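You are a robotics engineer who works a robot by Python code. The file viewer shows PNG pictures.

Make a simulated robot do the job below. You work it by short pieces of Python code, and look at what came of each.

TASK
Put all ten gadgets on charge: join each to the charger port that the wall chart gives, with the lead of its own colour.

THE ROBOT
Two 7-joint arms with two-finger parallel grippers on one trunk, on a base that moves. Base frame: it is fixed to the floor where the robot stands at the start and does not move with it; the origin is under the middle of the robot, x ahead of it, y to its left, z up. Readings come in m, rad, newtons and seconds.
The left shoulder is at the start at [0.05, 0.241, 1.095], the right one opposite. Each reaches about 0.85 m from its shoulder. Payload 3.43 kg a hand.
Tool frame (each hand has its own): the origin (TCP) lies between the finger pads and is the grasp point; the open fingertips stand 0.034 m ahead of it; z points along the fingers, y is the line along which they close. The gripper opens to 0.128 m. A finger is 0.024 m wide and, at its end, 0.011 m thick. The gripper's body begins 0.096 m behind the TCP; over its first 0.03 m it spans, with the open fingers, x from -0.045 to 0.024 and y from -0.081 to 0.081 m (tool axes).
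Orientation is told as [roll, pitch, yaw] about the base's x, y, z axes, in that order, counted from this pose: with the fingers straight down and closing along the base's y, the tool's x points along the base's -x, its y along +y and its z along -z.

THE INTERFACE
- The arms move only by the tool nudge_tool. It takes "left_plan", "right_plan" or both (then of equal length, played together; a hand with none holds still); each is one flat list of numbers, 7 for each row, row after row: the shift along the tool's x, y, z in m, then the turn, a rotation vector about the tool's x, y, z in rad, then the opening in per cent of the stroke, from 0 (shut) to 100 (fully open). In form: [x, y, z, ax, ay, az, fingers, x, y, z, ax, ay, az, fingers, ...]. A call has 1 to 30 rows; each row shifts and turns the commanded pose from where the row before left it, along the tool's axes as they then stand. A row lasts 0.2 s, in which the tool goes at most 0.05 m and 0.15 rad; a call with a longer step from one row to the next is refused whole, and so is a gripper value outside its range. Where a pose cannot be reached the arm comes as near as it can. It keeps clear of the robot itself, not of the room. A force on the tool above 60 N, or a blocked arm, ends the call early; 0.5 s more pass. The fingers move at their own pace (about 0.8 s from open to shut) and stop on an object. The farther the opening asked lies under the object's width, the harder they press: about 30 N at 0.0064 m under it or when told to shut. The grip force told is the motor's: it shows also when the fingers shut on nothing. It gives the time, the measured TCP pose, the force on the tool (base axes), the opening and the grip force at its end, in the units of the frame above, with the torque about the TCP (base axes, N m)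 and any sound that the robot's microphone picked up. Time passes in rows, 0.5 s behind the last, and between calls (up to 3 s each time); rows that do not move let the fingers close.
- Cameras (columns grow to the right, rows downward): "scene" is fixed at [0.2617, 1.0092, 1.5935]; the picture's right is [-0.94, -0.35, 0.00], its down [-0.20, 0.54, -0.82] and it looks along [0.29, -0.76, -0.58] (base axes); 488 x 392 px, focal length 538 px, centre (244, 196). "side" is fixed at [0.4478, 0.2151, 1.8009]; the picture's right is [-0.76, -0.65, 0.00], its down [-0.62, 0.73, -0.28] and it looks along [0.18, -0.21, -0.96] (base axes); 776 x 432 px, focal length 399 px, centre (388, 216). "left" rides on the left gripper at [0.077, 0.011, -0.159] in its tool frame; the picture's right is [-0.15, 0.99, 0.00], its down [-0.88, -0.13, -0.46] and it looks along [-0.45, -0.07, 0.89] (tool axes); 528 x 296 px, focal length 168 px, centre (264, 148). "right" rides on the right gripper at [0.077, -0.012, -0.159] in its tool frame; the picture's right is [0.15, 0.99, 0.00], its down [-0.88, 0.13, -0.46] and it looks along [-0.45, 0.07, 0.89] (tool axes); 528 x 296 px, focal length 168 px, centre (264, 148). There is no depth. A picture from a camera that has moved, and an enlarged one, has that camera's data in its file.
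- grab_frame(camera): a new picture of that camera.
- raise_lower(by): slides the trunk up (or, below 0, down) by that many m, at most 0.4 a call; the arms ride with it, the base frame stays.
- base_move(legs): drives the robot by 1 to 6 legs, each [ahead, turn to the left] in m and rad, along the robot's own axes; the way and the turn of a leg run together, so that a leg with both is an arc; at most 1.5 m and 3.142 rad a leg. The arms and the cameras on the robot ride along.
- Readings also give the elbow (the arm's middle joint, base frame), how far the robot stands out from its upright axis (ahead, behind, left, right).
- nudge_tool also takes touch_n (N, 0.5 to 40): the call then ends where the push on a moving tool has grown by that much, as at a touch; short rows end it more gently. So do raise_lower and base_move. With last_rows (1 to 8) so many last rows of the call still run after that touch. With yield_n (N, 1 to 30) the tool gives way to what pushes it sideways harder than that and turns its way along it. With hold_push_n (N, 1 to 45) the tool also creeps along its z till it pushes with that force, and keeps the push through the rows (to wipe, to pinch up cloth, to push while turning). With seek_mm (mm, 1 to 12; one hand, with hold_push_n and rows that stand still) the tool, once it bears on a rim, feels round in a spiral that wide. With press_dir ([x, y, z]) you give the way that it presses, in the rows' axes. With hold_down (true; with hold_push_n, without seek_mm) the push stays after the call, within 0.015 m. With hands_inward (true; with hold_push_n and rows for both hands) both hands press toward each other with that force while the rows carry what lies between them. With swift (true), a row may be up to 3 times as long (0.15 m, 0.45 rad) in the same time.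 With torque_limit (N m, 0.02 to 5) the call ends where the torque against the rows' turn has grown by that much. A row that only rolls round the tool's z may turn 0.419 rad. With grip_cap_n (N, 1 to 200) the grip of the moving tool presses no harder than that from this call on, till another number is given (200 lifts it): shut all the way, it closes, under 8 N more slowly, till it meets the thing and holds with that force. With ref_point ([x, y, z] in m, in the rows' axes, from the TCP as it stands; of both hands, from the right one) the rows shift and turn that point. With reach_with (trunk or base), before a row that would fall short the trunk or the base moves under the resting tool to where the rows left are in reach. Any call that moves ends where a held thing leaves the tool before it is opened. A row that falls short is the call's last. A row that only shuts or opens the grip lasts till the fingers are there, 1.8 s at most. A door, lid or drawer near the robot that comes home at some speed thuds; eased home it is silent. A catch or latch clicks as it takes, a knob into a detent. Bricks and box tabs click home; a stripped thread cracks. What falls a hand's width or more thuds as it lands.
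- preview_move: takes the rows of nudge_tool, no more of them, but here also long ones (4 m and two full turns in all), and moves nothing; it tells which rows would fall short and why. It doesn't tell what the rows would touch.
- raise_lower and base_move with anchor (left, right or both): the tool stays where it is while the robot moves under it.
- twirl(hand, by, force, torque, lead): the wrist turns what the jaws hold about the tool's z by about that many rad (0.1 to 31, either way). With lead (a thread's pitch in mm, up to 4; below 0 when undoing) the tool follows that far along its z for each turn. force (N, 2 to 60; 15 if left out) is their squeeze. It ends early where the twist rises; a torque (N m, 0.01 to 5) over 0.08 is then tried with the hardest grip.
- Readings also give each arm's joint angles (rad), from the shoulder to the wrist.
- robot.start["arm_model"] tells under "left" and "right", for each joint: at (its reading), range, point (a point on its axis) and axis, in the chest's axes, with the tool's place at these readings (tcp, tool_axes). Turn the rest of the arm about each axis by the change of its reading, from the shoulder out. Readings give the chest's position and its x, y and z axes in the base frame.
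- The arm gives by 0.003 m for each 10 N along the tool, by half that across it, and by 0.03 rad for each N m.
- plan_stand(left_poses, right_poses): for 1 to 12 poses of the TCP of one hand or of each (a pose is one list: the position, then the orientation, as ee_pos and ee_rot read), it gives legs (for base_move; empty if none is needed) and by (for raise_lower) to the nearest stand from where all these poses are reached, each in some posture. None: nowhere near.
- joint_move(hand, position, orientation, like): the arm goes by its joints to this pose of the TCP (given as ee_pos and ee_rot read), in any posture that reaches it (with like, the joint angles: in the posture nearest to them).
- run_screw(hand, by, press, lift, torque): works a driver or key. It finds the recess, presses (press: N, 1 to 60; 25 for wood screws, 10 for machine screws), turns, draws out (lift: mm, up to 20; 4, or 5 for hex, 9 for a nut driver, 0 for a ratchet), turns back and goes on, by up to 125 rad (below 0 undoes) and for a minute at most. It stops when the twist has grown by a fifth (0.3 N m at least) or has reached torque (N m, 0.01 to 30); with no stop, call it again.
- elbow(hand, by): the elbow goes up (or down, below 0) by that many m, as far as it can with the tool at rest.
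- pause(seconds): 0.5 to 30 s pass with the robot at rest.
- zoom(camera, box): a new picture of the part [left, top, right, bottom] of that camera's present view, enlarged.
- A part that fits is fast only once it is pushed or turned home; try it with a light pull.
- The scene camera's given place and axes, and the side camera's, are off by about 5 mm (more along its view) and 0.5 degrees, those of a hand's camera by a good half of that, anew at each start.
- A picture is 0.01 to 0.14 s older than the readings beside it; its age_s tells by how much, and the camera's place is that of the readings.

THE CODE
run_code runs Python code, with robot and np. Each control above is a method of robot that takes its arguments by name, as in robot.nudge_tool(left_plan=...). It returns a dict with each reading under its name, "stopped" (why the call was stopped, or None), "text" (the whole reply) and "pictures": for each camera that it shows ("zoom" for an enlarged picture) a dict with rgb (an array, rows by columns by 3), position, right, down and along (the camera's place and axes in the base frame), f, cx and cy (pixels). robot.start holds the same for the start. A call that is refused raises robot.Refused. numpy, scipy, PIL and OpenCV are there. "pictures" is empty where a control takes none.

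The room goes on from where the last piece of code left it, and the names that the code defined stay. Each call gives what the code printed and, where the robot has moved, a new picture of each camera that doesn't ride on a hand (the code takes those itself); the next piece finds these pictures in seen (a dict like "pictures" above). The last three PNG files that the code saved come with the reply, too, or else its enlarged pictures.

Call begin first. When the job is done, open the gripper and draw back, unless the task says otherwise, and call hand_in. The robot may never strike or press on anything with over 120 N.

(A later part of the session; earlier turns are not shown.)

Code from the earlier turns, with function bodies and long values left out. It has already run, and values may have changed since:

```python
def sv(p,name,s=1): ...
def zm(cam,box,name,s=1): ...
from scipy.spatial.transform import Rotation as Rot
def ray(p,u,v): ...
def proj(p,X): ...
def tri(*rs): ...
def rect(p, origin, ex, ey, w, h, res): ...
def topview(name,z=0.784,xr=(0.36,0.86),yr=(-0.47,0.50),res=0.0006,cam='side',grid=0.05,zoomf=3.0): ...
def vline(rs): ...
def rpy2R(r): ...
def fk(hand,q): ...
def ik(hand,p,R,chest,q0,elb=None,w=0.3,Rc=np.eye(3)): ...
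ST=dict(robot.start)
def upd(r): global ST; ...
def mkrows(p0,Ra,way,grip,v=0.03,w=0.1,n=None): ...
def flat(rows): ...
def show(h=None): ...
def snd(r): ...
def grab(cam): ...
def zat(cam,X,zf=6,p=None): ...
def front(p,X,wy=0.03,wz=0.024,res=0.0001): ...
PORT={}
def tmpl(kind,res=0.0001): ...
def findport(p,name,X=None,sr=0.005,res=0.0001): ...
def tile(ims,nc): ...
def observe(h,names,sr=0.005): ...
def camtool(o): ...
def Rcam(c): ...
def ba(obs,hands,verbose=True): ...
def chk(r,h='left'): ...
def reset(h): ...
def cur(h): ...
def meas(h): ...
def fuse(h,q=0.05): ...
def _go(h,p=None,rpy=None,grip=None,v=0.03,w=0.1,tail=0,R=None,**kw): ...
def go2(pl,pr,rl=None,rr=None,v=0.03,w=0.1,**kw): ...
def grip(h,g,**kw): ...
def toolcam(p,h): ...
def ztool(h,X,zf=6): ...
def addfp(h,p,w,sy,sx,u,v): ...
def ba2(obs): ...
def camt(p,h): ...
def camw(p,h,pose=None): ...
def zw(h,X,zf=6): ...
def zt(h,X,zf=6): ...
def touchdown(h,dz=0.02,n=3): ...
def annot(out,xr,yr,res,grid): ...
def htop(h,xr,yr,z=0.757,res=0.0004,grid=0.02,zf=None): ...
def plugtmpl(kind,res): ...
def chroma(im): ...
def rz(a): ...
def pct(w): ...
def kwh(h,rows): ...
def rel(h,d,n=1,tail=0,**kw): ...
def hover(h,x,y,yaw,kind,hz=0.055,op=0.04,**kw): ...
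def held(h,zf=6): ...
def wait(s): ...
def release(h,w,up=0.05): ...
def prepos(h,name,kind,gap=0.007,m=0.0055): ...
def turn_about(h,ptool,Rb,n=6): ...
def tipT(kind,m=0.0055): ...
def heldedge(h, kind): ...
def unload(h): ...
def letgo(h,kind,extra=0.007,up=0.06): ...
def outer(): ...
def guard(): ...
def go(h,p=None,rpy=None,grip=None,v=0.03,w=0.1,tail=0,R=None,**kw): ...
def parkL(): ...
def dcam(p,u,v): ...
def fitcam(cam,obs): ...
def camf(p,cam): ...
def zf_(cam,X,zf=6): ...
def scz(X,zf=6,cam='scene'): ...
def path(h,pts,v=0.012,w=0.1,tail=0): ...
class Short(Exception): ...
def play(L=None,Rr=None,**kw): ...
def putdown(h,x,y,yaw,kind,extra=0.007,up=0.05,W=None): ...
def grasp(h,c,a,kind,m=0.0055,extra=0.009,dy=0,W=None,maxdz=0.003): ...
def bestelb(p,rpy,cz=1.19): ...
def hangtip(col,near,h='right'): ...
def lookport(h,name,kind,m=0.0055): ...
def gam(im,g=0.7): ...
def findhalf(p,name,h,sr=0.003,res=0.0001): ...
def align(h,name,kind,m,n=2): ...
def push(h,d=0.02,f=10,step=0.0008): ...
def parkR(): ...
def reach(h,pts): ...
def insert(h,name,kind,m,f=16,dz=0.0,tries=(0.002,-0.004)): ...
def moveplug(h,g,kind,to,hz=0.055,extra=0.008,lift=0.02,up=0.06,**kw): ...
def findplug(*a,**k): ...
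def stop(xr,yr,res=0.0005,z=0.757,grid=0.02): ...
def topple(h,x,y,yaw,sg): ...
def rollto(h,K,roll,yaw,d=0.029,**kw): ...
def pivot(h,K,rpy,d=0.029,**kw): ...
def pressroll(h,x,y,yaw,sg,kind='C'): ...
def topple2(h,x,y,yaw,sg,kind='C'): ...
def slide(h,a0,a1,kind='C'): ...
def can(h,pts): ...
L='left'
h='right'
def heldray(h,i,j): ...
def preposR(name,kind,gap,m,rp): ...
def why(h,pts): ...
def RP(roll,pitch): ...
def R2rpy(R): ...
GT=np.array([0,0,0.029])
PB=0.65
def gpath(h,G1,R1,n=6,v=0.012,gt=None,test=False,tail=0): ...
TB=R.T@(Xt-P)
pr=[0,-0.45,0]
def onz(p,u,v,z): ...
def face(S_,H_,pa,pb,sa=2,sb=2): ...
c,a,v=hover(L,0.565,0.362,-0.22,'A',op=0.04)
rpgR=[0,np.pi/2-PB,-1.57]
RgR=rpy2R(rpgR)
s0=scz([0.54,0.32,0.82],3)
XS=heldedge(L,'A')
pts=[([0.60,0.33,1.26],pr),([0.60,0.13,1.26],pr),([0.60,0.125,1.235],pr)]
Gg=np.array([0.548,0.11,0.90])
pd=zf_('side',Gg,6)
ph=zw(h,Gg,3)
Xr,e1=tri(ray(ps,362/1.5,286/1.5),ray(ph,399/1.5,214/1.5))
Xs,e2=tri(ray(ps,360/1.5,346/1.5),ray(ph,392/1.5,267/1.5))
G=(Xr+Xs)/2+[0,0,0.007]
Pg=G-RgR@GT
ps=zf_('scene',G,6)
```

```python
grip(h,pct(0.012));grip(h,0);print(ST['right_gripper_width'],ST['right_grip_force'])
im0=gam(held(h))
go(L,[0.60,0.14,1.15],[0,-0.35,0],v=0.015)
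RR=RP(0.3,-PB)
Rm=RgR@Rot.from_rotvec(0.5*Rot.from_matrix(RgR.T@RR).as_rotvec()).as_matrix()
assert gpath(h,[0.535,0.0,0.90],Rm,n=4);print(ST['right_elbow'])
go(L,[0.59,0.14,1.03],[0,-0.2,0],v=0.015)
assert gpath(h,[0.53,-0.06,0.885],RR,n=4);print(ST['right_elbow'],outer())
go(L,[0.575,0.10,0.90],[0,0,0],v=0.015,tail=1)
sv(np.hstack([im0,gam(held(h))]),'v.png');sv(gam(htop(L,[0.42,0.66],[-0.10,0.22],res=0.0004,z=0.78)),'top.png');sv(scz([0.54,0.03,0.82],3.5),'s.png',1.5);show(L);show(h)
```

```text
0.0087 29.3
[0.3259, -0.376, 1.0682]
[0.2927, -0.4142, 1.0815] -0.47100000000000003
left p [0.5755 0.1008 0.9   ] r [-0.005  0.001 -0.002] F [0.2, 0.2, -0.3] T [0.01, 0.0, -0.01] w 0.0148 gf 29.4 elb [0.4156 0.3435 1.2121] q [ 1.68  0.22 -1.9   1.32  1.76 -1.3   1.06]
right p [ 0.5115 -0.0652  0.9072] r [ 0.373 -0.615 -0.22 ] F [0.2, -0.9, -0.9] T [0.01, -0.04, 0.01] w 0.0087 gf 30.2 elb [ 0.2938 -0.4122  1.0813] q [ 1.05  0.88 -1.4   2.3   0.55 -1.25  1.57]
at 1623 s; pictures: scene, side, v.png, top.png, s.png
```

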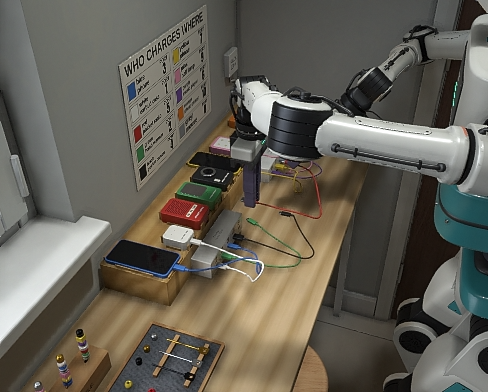

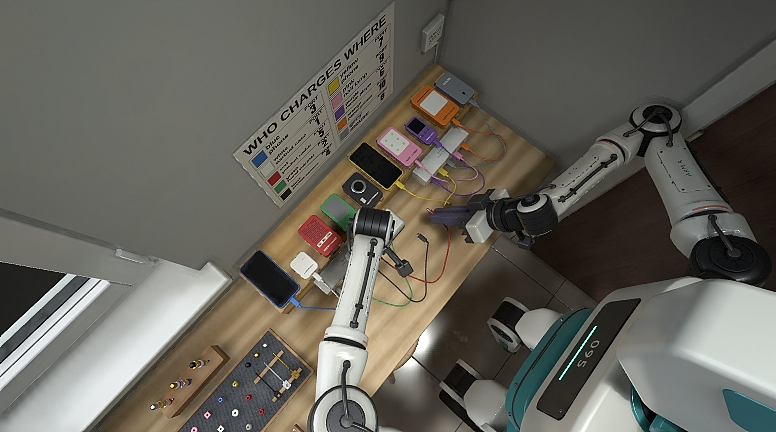

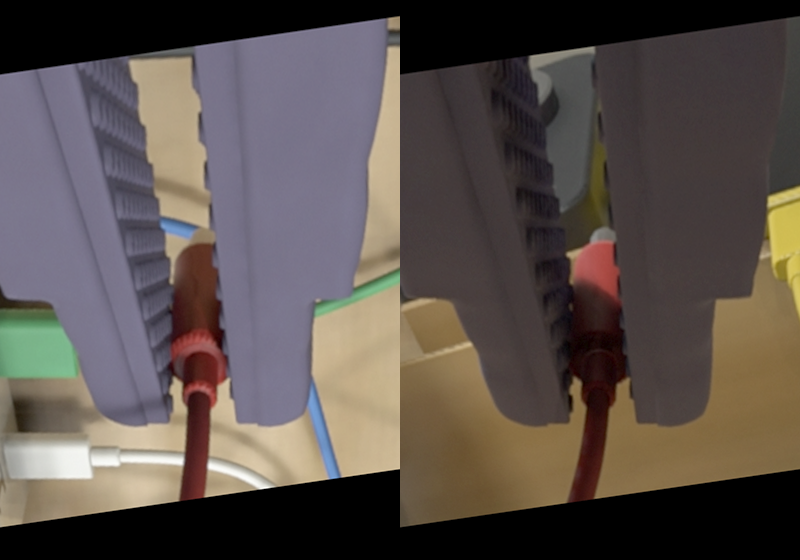

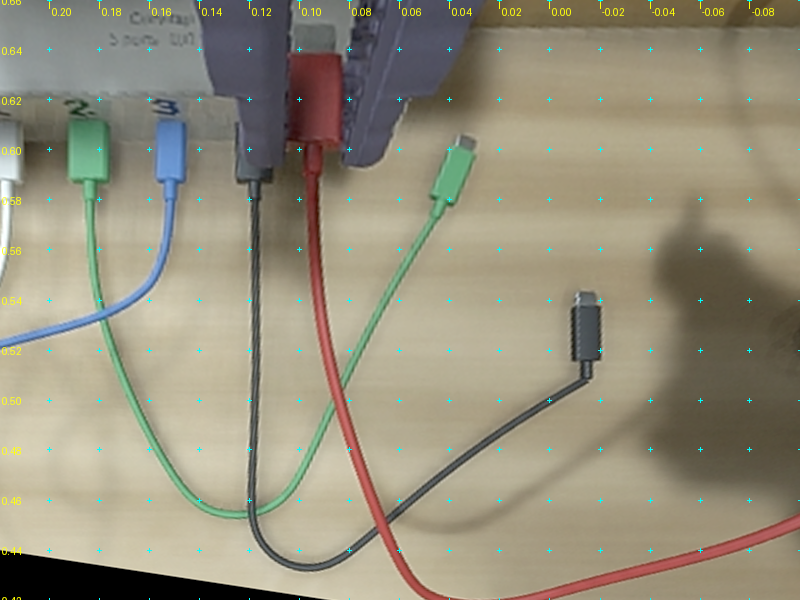

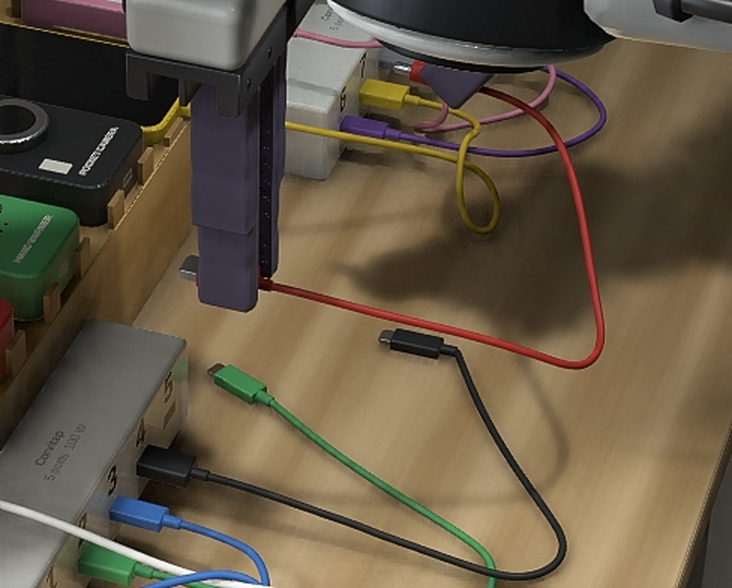

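```python
sv(scz(np.array(ST['right_elbow'])+[0,-0.05,0],4,'side'),'d.png',1.3)
print(np.array(ST['right_ee_pos'])-cur(h)[0])
r=upd(robot.elbow(hand='right',by=-0.08));print(r['stopped'],ST['right_elbow'],outer(),ST['right_joint angles'])
fuse('right',0.5)
P,R=cur(h);assert gpath(h,P+R@GT+[0.035,0,0],RR,n=2)
print(ST['right_elbow'],outer());show(h)
```

```text
[-0.0006  0.0013 -0.0002]
stopped (right hand): the arm was blocked (forearm on something outside); the commanded pose is now the measured one [0.2941, -0.4126, 1.0776] -0.4702 [1.009, 0.874, -1.356, 2.3, 0.55, -1.265, 1.552]
[0.3012, -0.4034, 1.0783] -0.4641
right p [ 0.5488 -0.0671  0.9073] r [ 0.37  -0.614 -0.222] F [0.2, 0.5, -0.1] T [0.0, -0.01, -0.03] w 0.0087 gf 30.1 elb [ 0.3012 -0.4034  1.0783] q [ 1.04  0.84 -1.33  2.18  0.61 -1.21  1.48]
at 1625 s; pictures: scene, side, d.png
```

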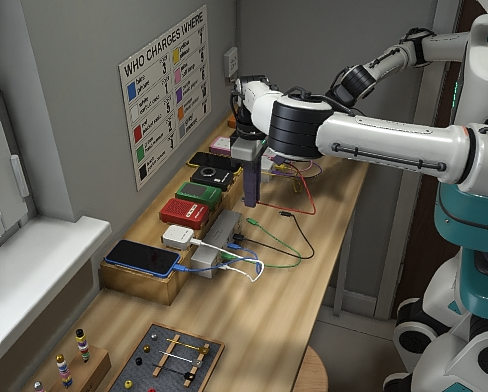

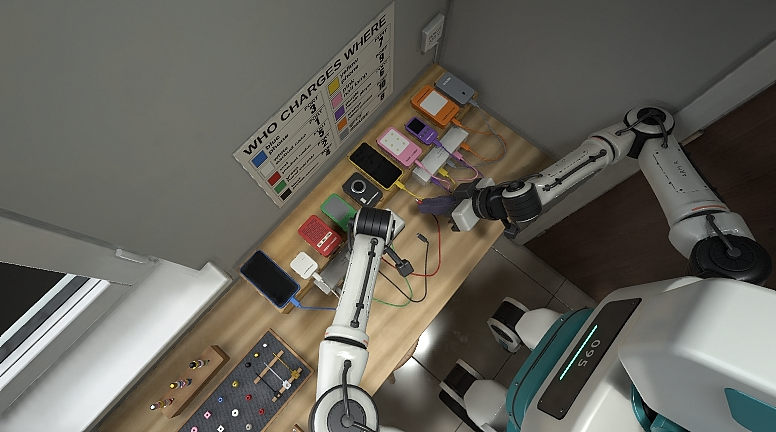

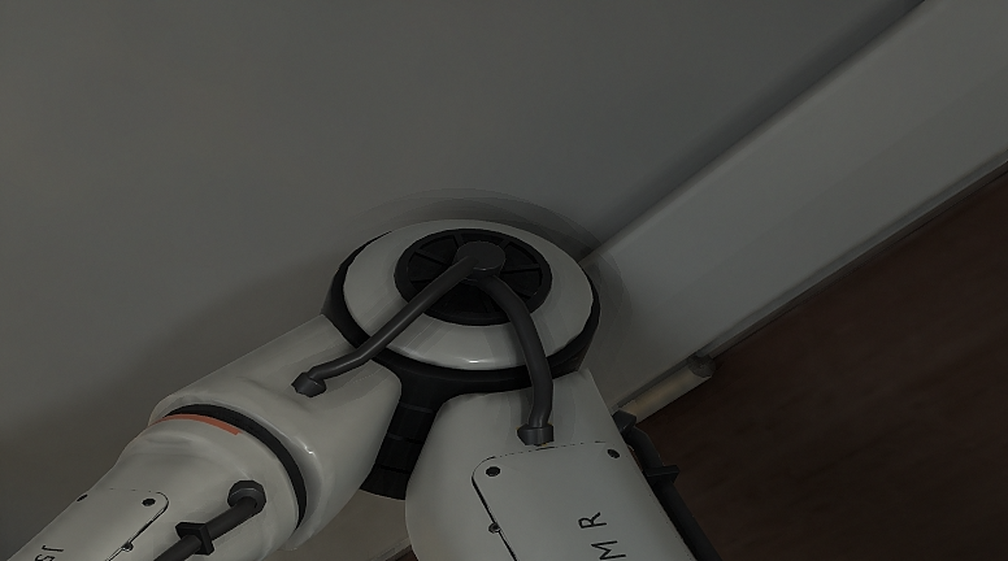

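```python
reset(h)
RR=RP(0.0,-PB)
P,R=cur(h);assert gpath(h,[0.585,-0.05,0.885],RR,n=3,tail=2)
print(ST['right_elbow'],outer());show(h)
print(gpath(h,PORT['red']+[0.018,0,0],RR,gt=TB,test=True))
```

```text
[0.3554, -0.3437, 1.0816] -0.4001
right p [ 0.5653 -0.0497  0.9086] r [ 0.005 -0.654  0.001] F [-0.3, 0.6, 0.6] T [0.01, -0.02, 0.02] w 0.0087 gf 30.0 elb [ 0.3554 -0.3437  1.0816] q [ 1.15  0.59 -1.42  2.04  0.58 -1.53  1.4 ]
reach False
False
at 1627 s; pictures: scene, side
```

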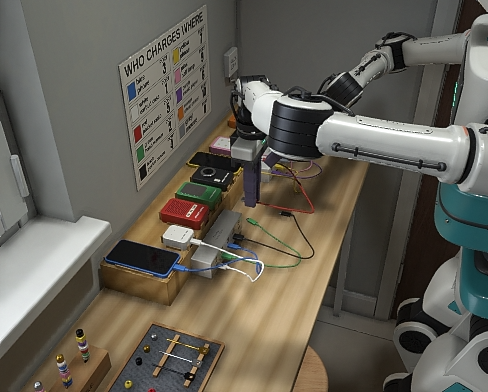

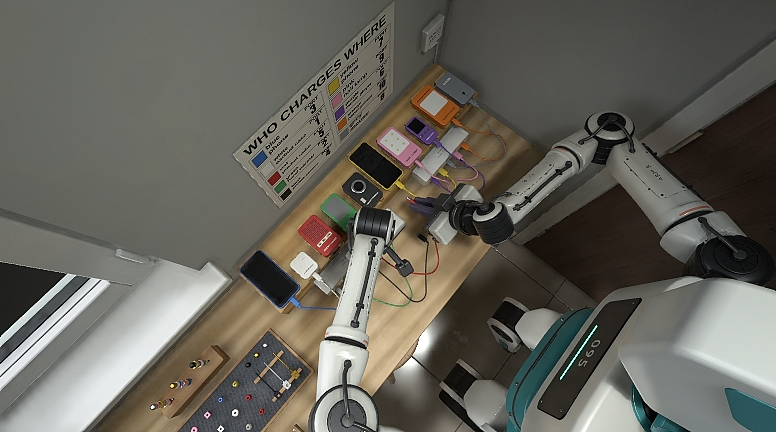

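```python
mm=0.0042
assert reach(L,[(prepos(L,'P5','A',0.025,mm),[0,0,0]),(prepos(L,'P5','A',-0.016,mm),[0,0,0])])
go(L,prepos(L,'P5','A',0.025,mm)+[0,0,0.02],[0,0,0],v=0.012)
go(L,prepos(L,'P5','A',0.025,mm),[0,0,0],v=0.006,tail=1)
ok,A=insert(L,'P5','A',mm,f=19)
im0=gam(held(L));sv(gam(A),'a.png')
if ok:
    im=letgo(L,'A',extra=0.006,up=0.06);sv(np.hstack([im0,gam(im)]),'v.png')
else: sv(im0,'v.png')
sv(scz([0.55,0.04,0.80],4),'s.png',1.5);show(L)
```

```text
every row is in reach
align dy 0.0015 dz -0.0004 s 0.54
align dy -0.0010 dz -0.0007 s 0.52
align dy 0.0004 dz 0.0008 s 0.53
  est off left [-0.0078 -0.001   0.0017] [-0.0059  0.019   0.0009]
   heard: snap
push: went [ 0.0143 -0.001   0.0017] F [-13.7, 3.5, 5.9] ['heard: snap'] no stop
unloaded [-0.3, -0.3, -0.5] [0.599, 0.0854, 0.8014]
left p [0.5949 0.0844 0.8604] r [ 0.004  0.001 -0.001] F [0.0, -0.2, -0.4] T [-0.02, 0.0, -0.01] w 0.022 gf 0.0 elb [0.4206 0.3102 1.1856] q [ 1.59  0.11 -1.92  1.13  1.75 -1.27  0.98]
at 1645 s; pictures: scene, side, a.png, v.png, s.png
```

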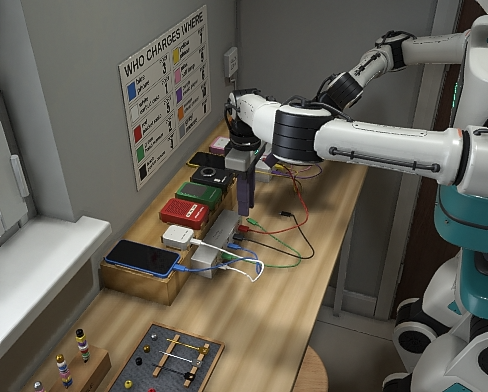

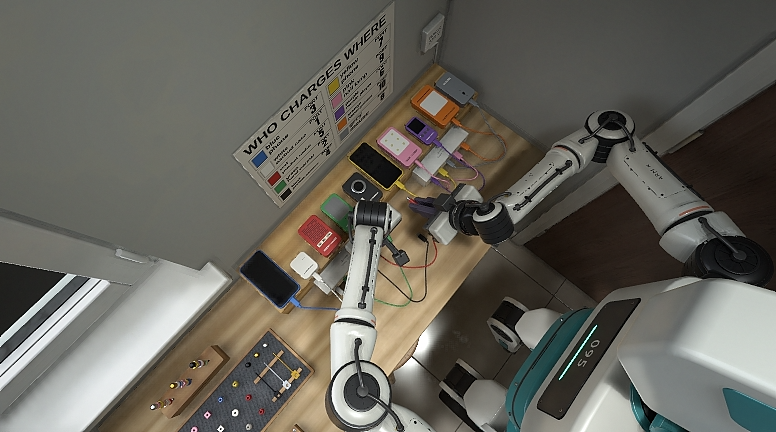

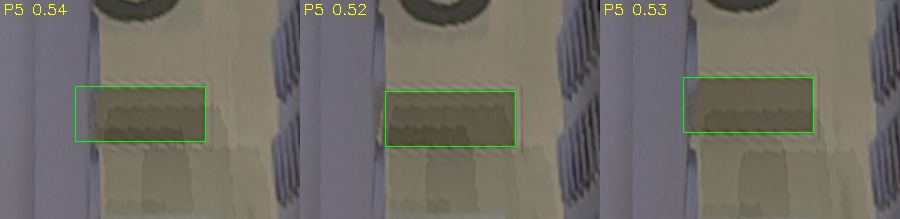

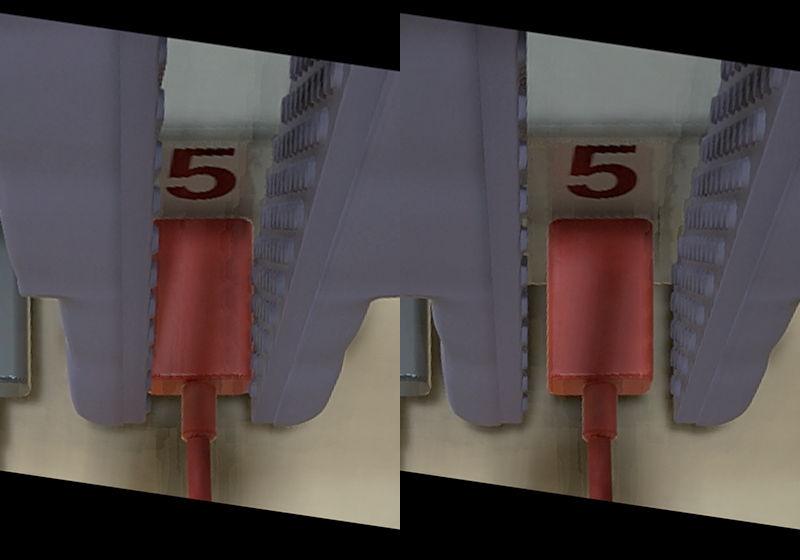

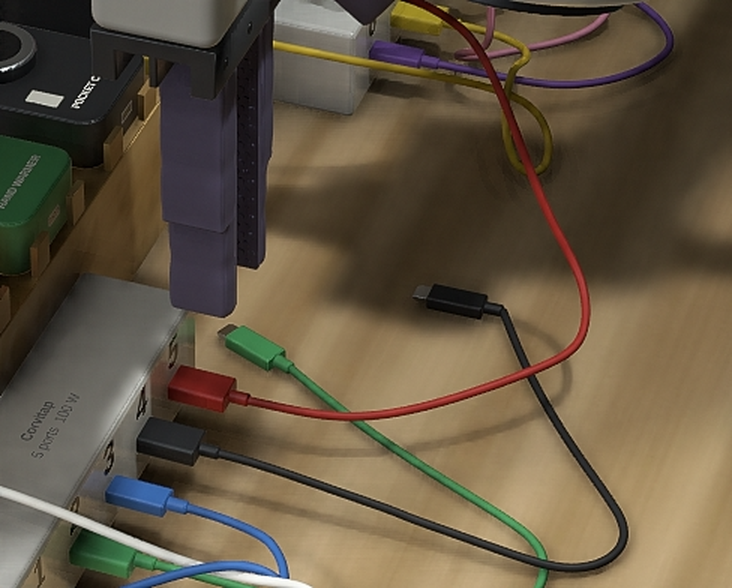

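```python
go(L,[0.56,0.16,0.94],[0,0,0]);go(L,[0.45,0.26,1.0],[0,0,0]);parkL()
for roll in(0,0.15,0.3): print(roll,gpath(h,PORT['red']+[0.018,0,0],RP(roll,-PB),gt=TB,test=True))
assert gpath(h,[0.575,0.06,0.885],RP(0.15,-PB),n=3);print(ST['right_elbow'],outer())
RR=RP(0.2,-PB)
assert gpath(h,PORT['red']+[-0.045,-0.005,0.02],RR,gt=TB,n=3);print(ST['right_elbow'],outer())
assert gpath(h,PORT['red']+[-0.016,0,0],RR,gt=TB,n=2,v=0.006,tail=2)
X=PORT['red']-[0.008,0,0]
ps=zf_('scene',X,6);pd=zf_('side',X,6);ph=zw(h,X,6)
sv(ps,'s.png',2);sv(pd,'d.png',1.5);sv(gam(ph['rgb']),'hh.png',2);show(h)
```

```text
reach True
0 True
reach True
0.15 True
reach True
0.3 True
[0.3796, -0.2664, 1.0594] -0.3191
[0.3837, -0.1901, 1.0436] -0.24209999999999998
right p [0.6061 0.1483 0.8551] r [ 0.25  -0.633 -0.149] F [-0.1, 0.2, -0.5] T [0.02, 0.02, 0.02] w 0.0087 gf 29.8 elb [ 0.3892 -0.1807  1.0473] q [ 1.09  0.04 -1.46  1.44  0.47 -1.3   1.52]
at 1656 s; pictures: scene, side, s.png, d.png, hh.png
```

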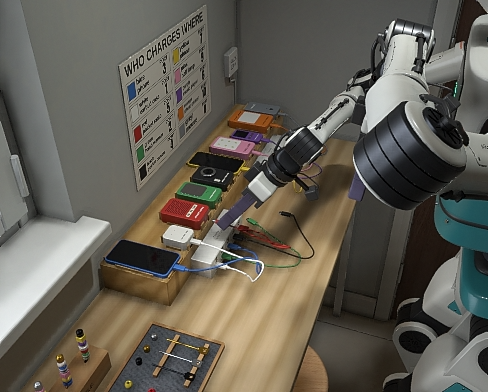

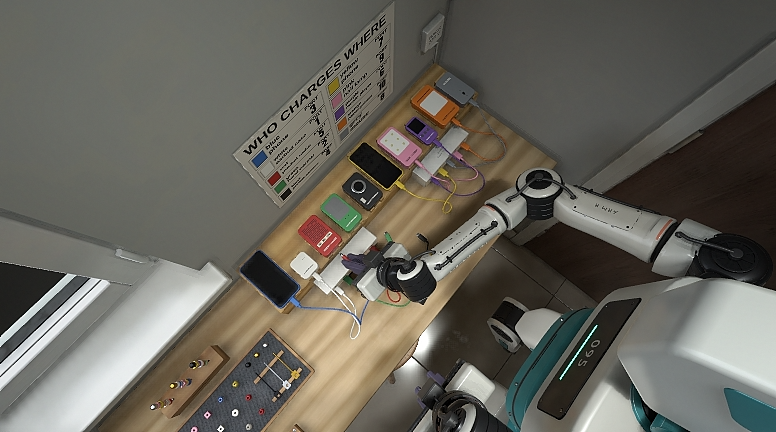

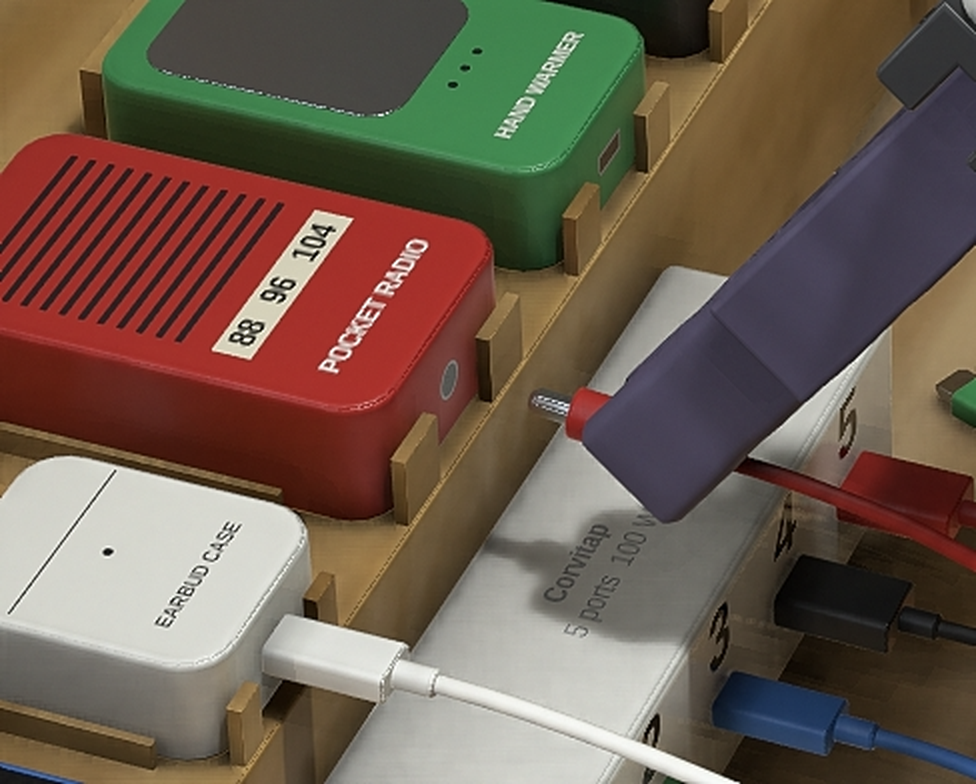

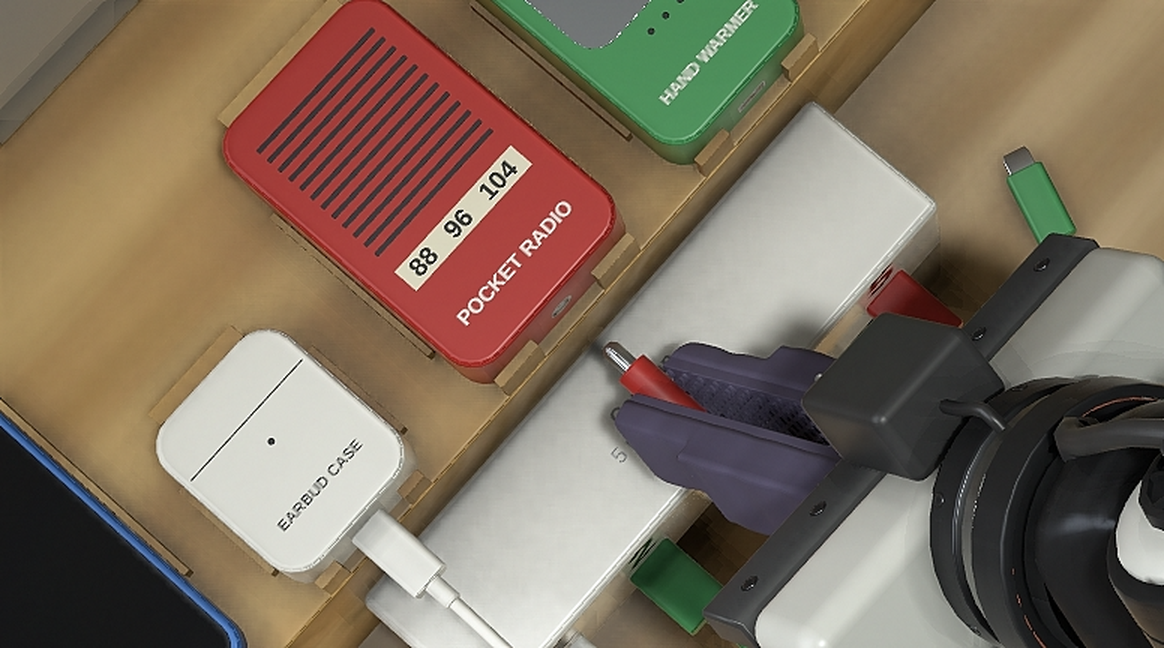

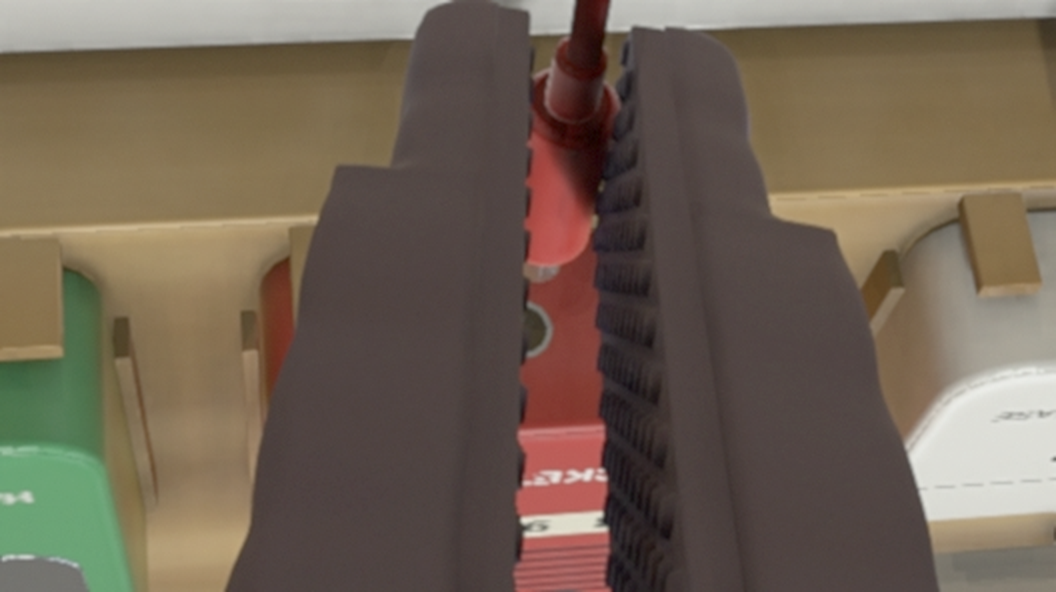

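```python
Xt,e1=tri(ray(ps,530/2,401/2),ray(pd,607/1.5,346/1.5));Xk,e2=tri(ray(ps,449/2,381/2),ray(pd,561/1.5,306/1.5));Xs,e3=tri(ray(ps,574/2,413/2),ray(pd,634/1.5,371/1.5))
print(Xt,e1,Xk,e2,'diff',Xk-Xt,'axis',Xt-Xs)
P,R=cur(h);TBR=R.T@(Xt-P);print(TBR)
o,d=ray(ph,525/2,331/2);Xh=o+d*(0.6692-o[0])/d[0];print('hand cam',Xh,Xh-Xt)
dd=np.array(Xk-Xt);gap=dd[0];dd[0]=gap-0.006;print(dd)
if np.abs(dd[1:]).max()<0.003:
    rel(h,dd,4,tail=2)
    ok=push(h,0.006+0.009+0.0055,16)
ps=zf_('scene',X,6);pd=zf_('side',X,6)
sv(ps,'s.png',2);sv(pd,'d.png',1.5);show(h)
```

```text
[0.6522 0.1532 0.8336] [0.0003137556781997934, 0.0003137556781994473] [0.669  0.1531 0.8338] [0.00017090743547706886, 0.00017090743547693469] diff [ 0.0168 -0.0001  0.0002] axis [ 0.0097 -0.0005 -0.    ]
[-0.0221  0.0004  0.0451]
hand cam [0.6692 0.1532 0.8341] [0.017  0.     0.0005]
[ 0.0108 -0.0001  0.0002]
  est off right [-0.0067 -0.0008  0.0002] [-0.0003  0.0062 -0.0004]
   heard: snap
push: went [ 0.0138 -0.0008  0.0002] F [-11.6, -3.8, 3.0] ['heard: snap'] no stop
right p [0.6317 0.1471 0.856 ] r [ 0.248 -0.628 -0.147] F [-11.6, -3.8, 3.0] T [-0.07, 0.13, -0.06] w 0.0087 gf 29.8 elb [ 0.3854 -0.1714  1.0488] q [ 1.11  0.01 -1.44  1.32  0.5  -1.24  1.44]
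at 1663 s; pictures: scene, side, s.png, d.png
```

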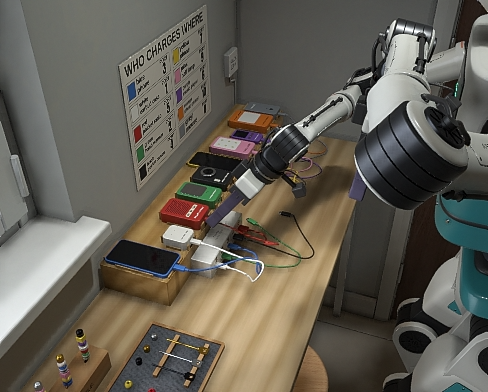

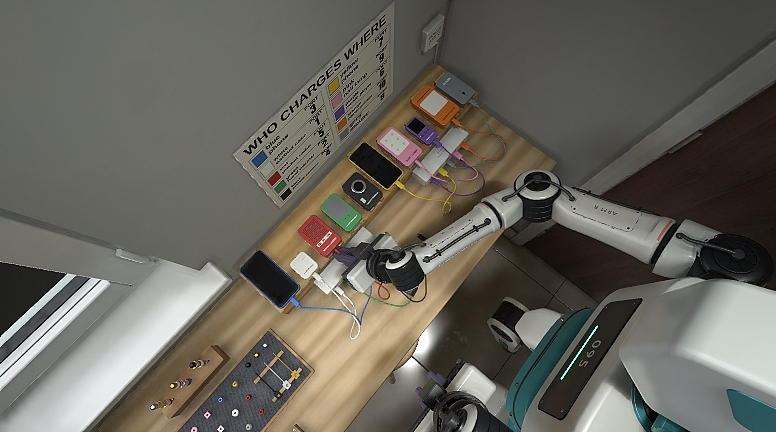

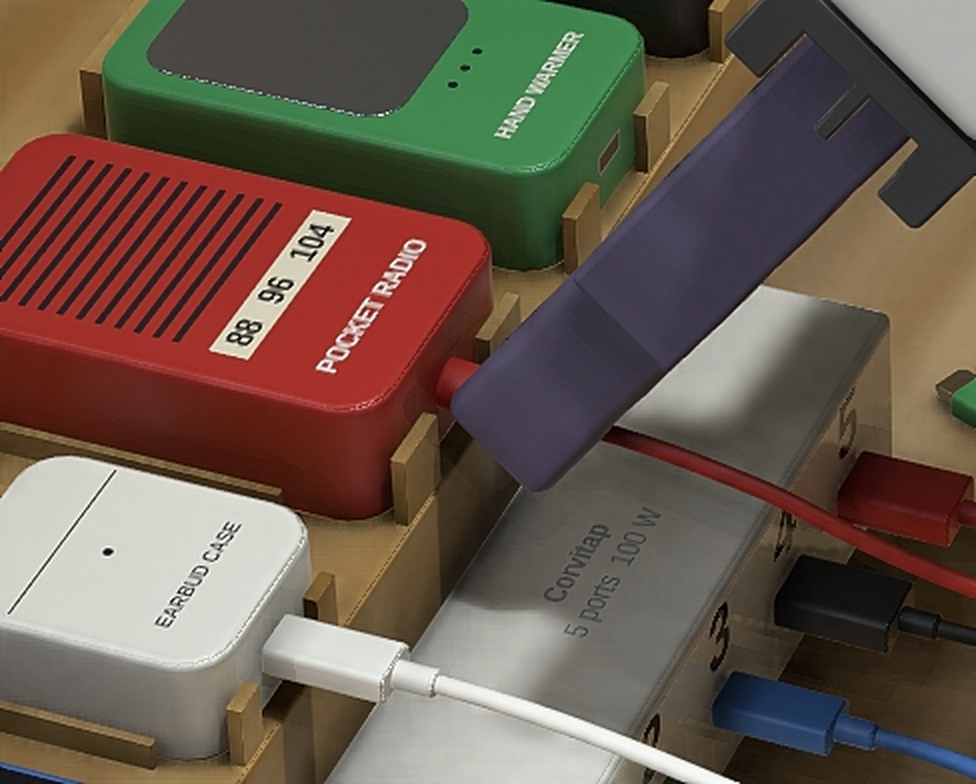

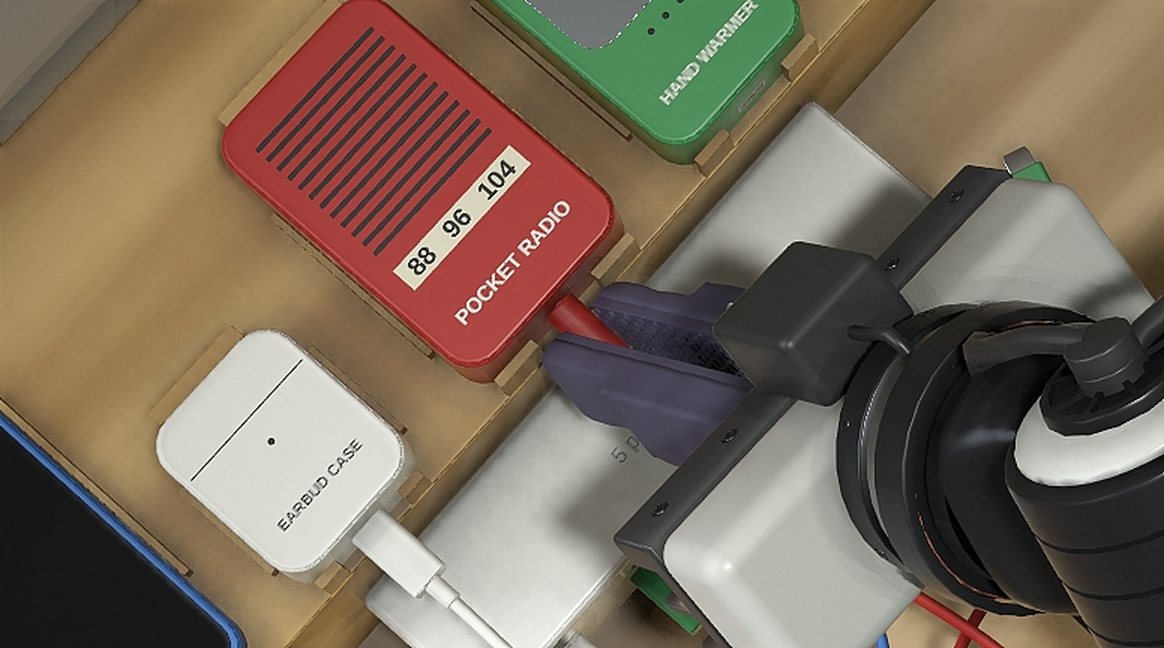

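```python
unload(h);grip(h,pct(0.017))
R=cur(h)[1];rel(h,-R[:,2]*0.02+[0,0,0.003],4);rel(h,-R[:,2]*0.04+[0,0,0.02],4)
go(h,[0.585,0.04,0.93],[0,-0.2,-0.1],grip=pct(0.03),v=0.02);print(ST['right_elbow'])
go(h,[0.59,0.033,0.89],[0,0,-0.35])
print(can(h,[([0.592,0.035,0.783],[0,0,-0.35])]),can(h,[(prepos(h,'green','C',-0.014,0.006),[0,0,0])]),can(L,[([0.5,0.2,0.95],[0,0,0]),(prepos(L,'green','C',-0.014,0.006),[0,0,0])]))
sv(gam(htop(h,[0.42,0.68],[-0.10,0.22],res=0.0004)),'top.png');sv(scz([0.55,0.07,0.79],4),'s.png',1.8);show(h)
```

```text
unloaded [0.5, 0.0, -0.4] [0.6322, 0.1485, 0.8561]
[0.4053, -0.2208, 1.0979]
True False True
right p [0.5902 0.0325 0.8896] r [-0.005  0.001 -0.351] F [-0.5, -0.1, 0.0] T [0.0, 0.01, -0.04] w 0.0297 gf 0.0 elb [ 0.4029 -0.1987  1.0855] q [ 1.22  0.09 -1.18  1.15  1.1  -1.74  1.3 ]
at 1673 s; pictures: scene, side, top.png, s.png
```

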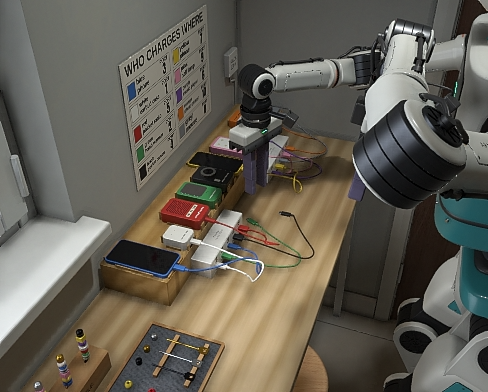

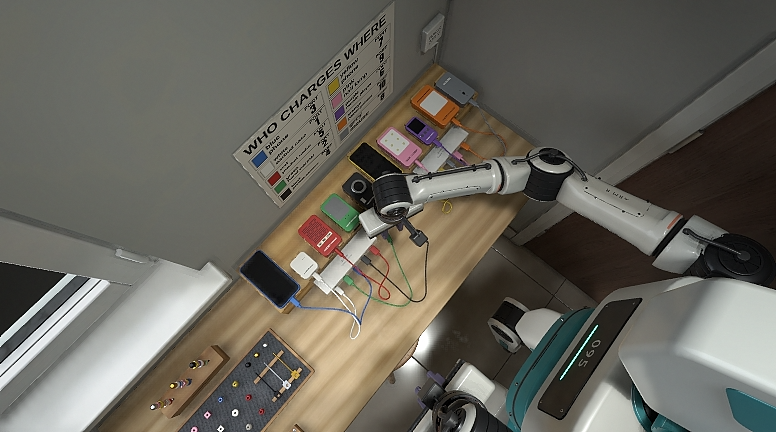

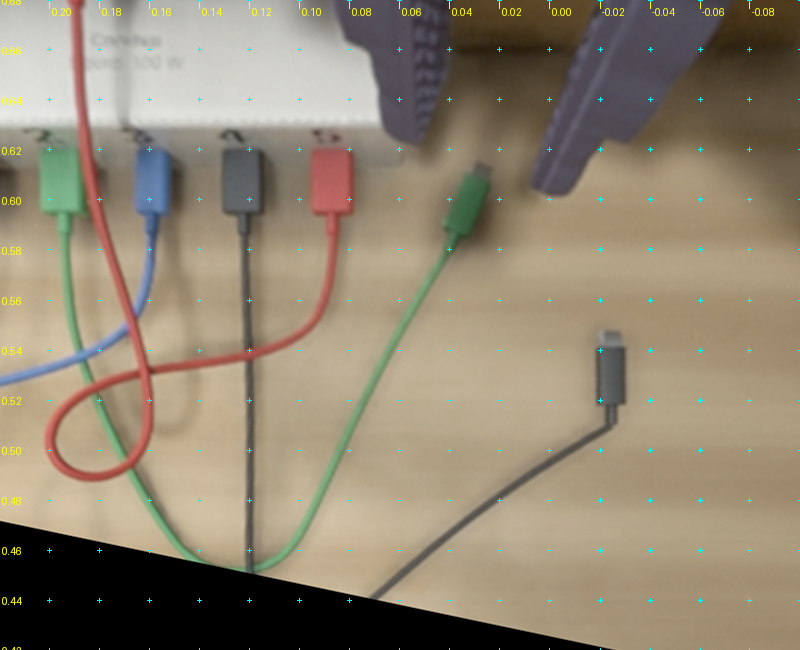

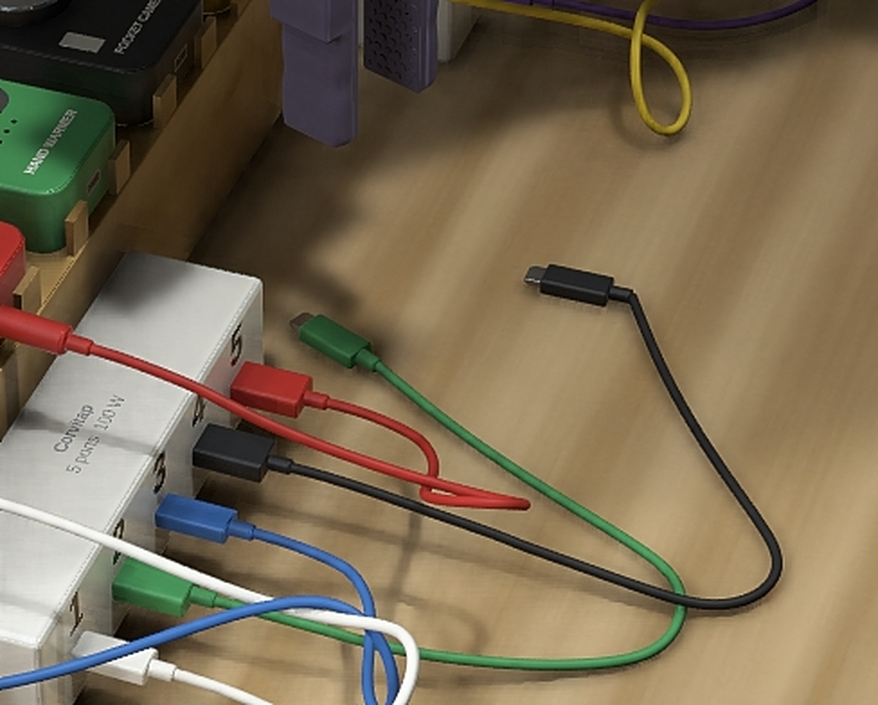

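```python
go(h,[0.61,-0.08,0.93],[0,0,0]);go(h,[0.63,-0.2,0.93],[0,0,0]);parkR()
print(can(L,[([0.5,0.15,0.95],[0,0,0]),([0.592,0.035,0.782],[0,0,-0.35])]))
go(L,[0.50,0.16,0.96],[0,0,-0.1],grip=pct(0.03));go(L,[0.585,0.035,0.90],[0,0,-0.35])
c,a,v=hover(L,0.598,0.033,-0.35,'C',op=0.03)
sv(v,'v.png',1.5);show(L)
```

```text
True
plug [0.6103 0.0278] -0.4 1.27
left p [0.5975 0.0327 0.8398] r [-0.001  0.005 -0.35 ] F [1.2, -0.3, -1.0] T [-0.01, 0.0, 0.01] w 0.0297 gf 0.1 elb [0.4181 0.2567 1.1598] q [ 1.49 -0.06 -1.88  0.9   1.7  -1.28  0.61]
at 1686 s; pictures: scene, side, v.png
```

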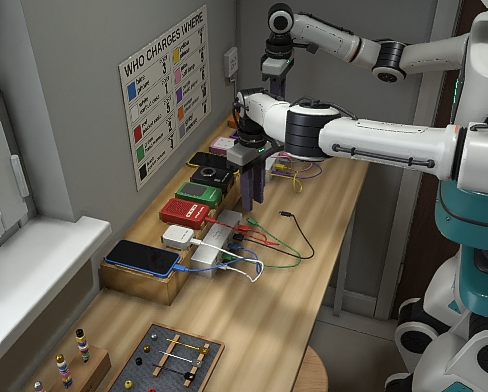

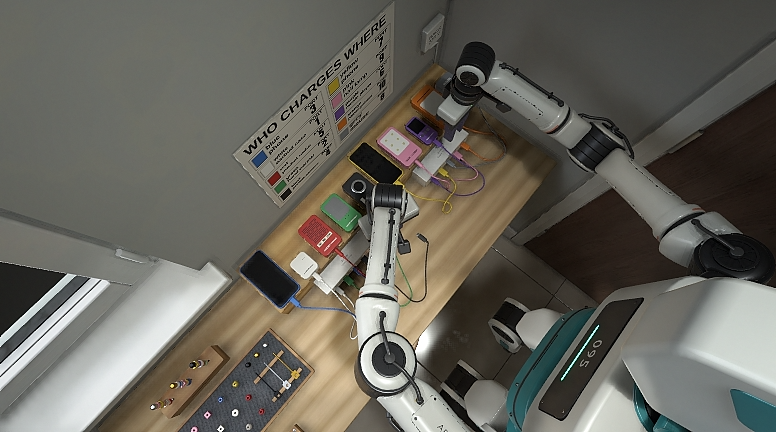

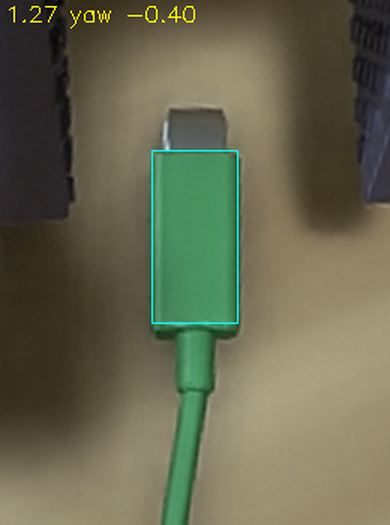

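```python
assert grasp(L,c,a,'C',m=0.006,extra=0.007)
rel(L,[0,0,0.04],4)
go(L,[0.595,0.045,0.87],[0,0,-0.15],v=0.012,tail=1)
XS=heldedge(L,'C');m=-XS-0.012;print('m',m)
mm=m if 0.0045<m<0.0075 else 0.006
im0=gam(held(L))
go(L,prepos(L,'green','C',0.03,mm)+[0,0,0.006],[0,0,0],v=0.01,tail=1)
ok,A=insert(L,'green','C',mm)
im1=gam(held(L));sv(gam(A),'a.png')
if ok:
    im=letgo(L,'C',up=0.06);sv(np.hstack([im0,im1,gam(im)]),'v.png')
else: sv(np.hstack([im0,im1]),'v.png')
sv(scz([0.55,0.07,0.79],4),'s.png',1.8);show(L)
```

```text
grasp: touch dz 0.0001 width 0.0111 force 30.5 [0.0, 0.0, 0.4]
m 0.0057
align dy 0.0007 dz -0.0000 s 0.22
align dy -0.0002 dz 0.0005 s 0.26
  est off left [-0.0057  0.0001  0.0003] [-0.002   0.0175  0.0007]
   heard: snap
push: went [0.0139 0.0001 0.0003] F [-11.6, 2.6, 2.3] ['heard: snap'] no stop
unloaded [-0.1, 0.2, 0.6] [0.6505, 0.0752, 0.8636]
left p [0.6467 0.0748 0.9235] r [0.    0.    0.002] F [1.0, 0.4, 0.7] T [-0.02, 0.0, 0.0] w 0.0186 gf 0.1 elb [0.4167 0.2671 1.1938] q [ 1.62 -0.03 -1.81  0.75  1.78 -1.44  0.77]
at 1711 s; pictures: scene, side, a.png, v.png, s.png
```

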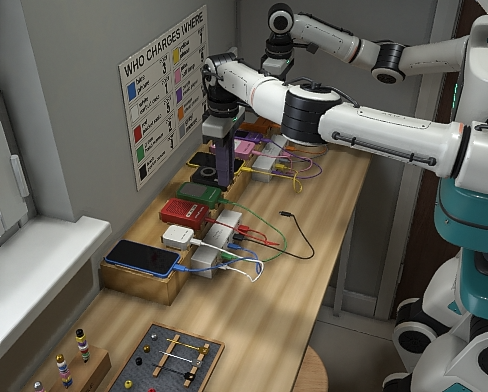

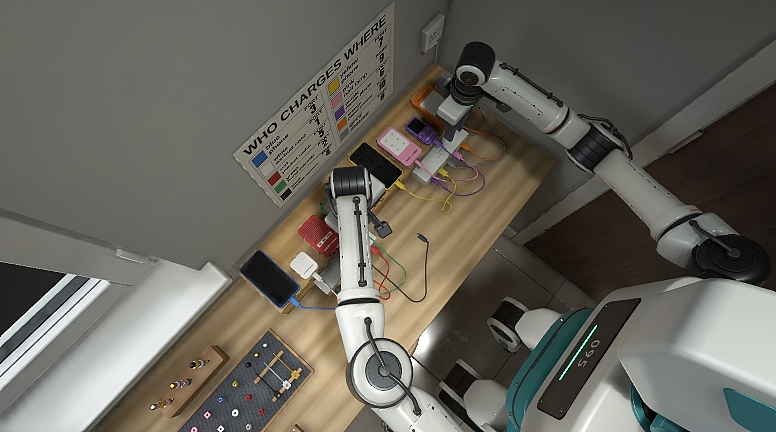

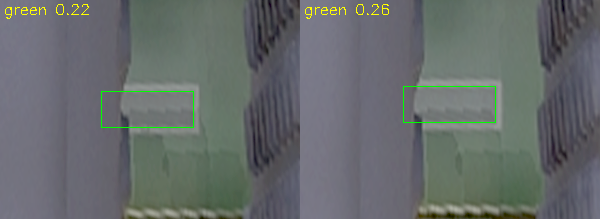

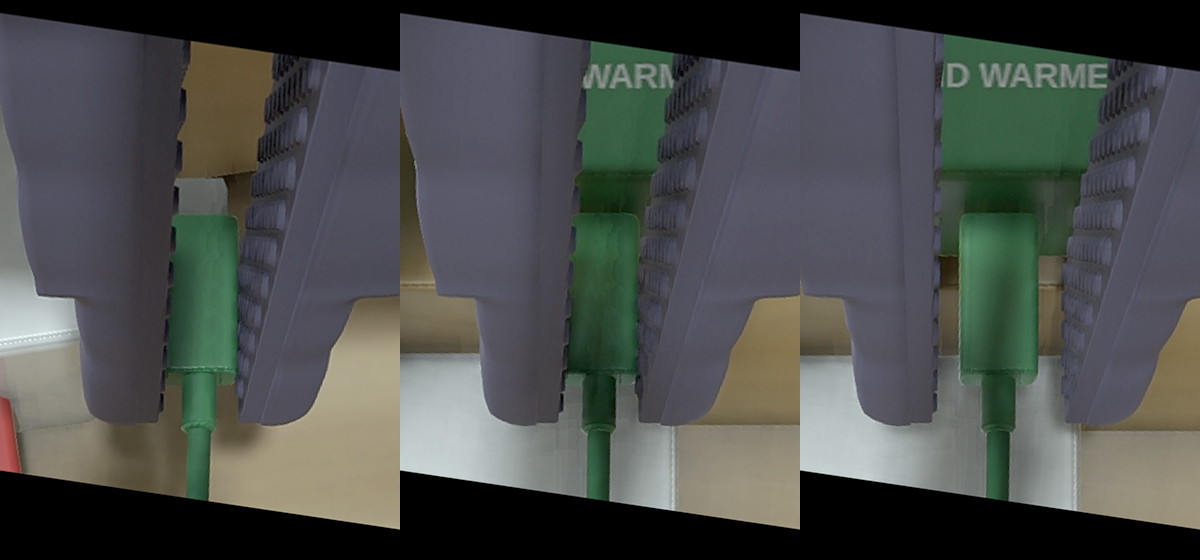

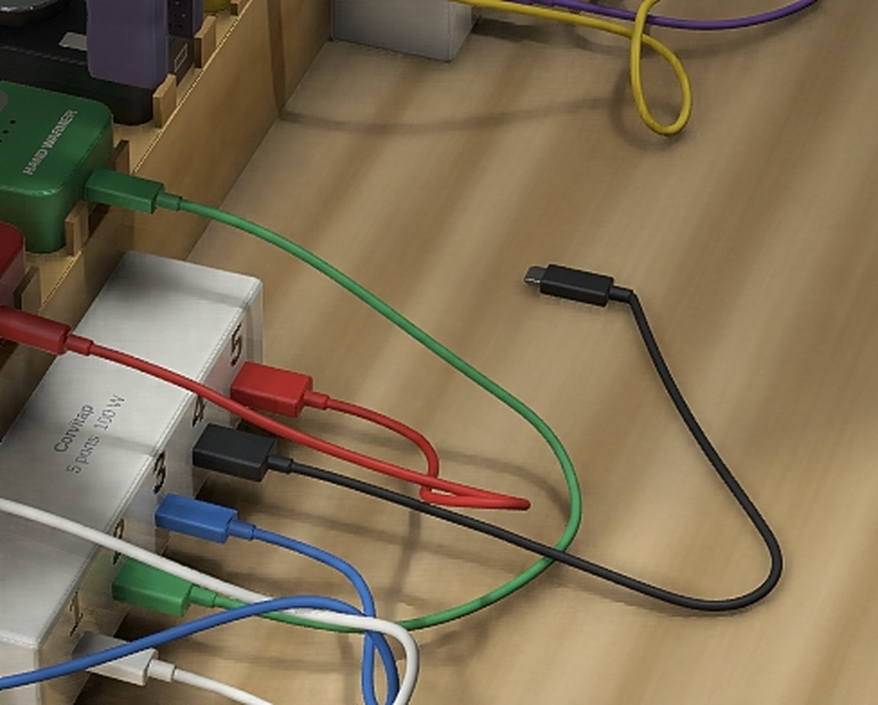

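```python
go(L,[0.56,0.16,0.95],[0,0,0]);go(L,[0.45,0.26,1.0],[0,0,0]);parkL()
print(why(h,[([0.55,-0.03,0.9],[0,0,0]),(prepos(h,'black','C',-0.0135,0.006),[0,0,0])]))
go(h,[0.58,-0.12,0.925],[0,0,0],grip=pct(0.03));go(h,[0.535,-0.025,0.89],[0,0,0])
c,a,v=hover(h,0.530,-0.024,0.0,'C',op=0.03)
sv(v,'v.png',1.5);show(h)
```

```text
every row is in reach
plug [ 0.5456 -0.0257] 0.02 1.01
right p [ 0.5293 -0.0244  0.8396] r [ 0.003  0.    -0.003] F [0.3, -0.1, 0.4] T [0.03, -0.04, -0.01] w 0.0296 gf 0.1 elb [ 0.3762 -0.2811  1.0509] q [ 1.07  0.36 -1.24  1.55  1.1  -1.69  1.08]
at 1721 s; pictures: scene, side, v.png
```

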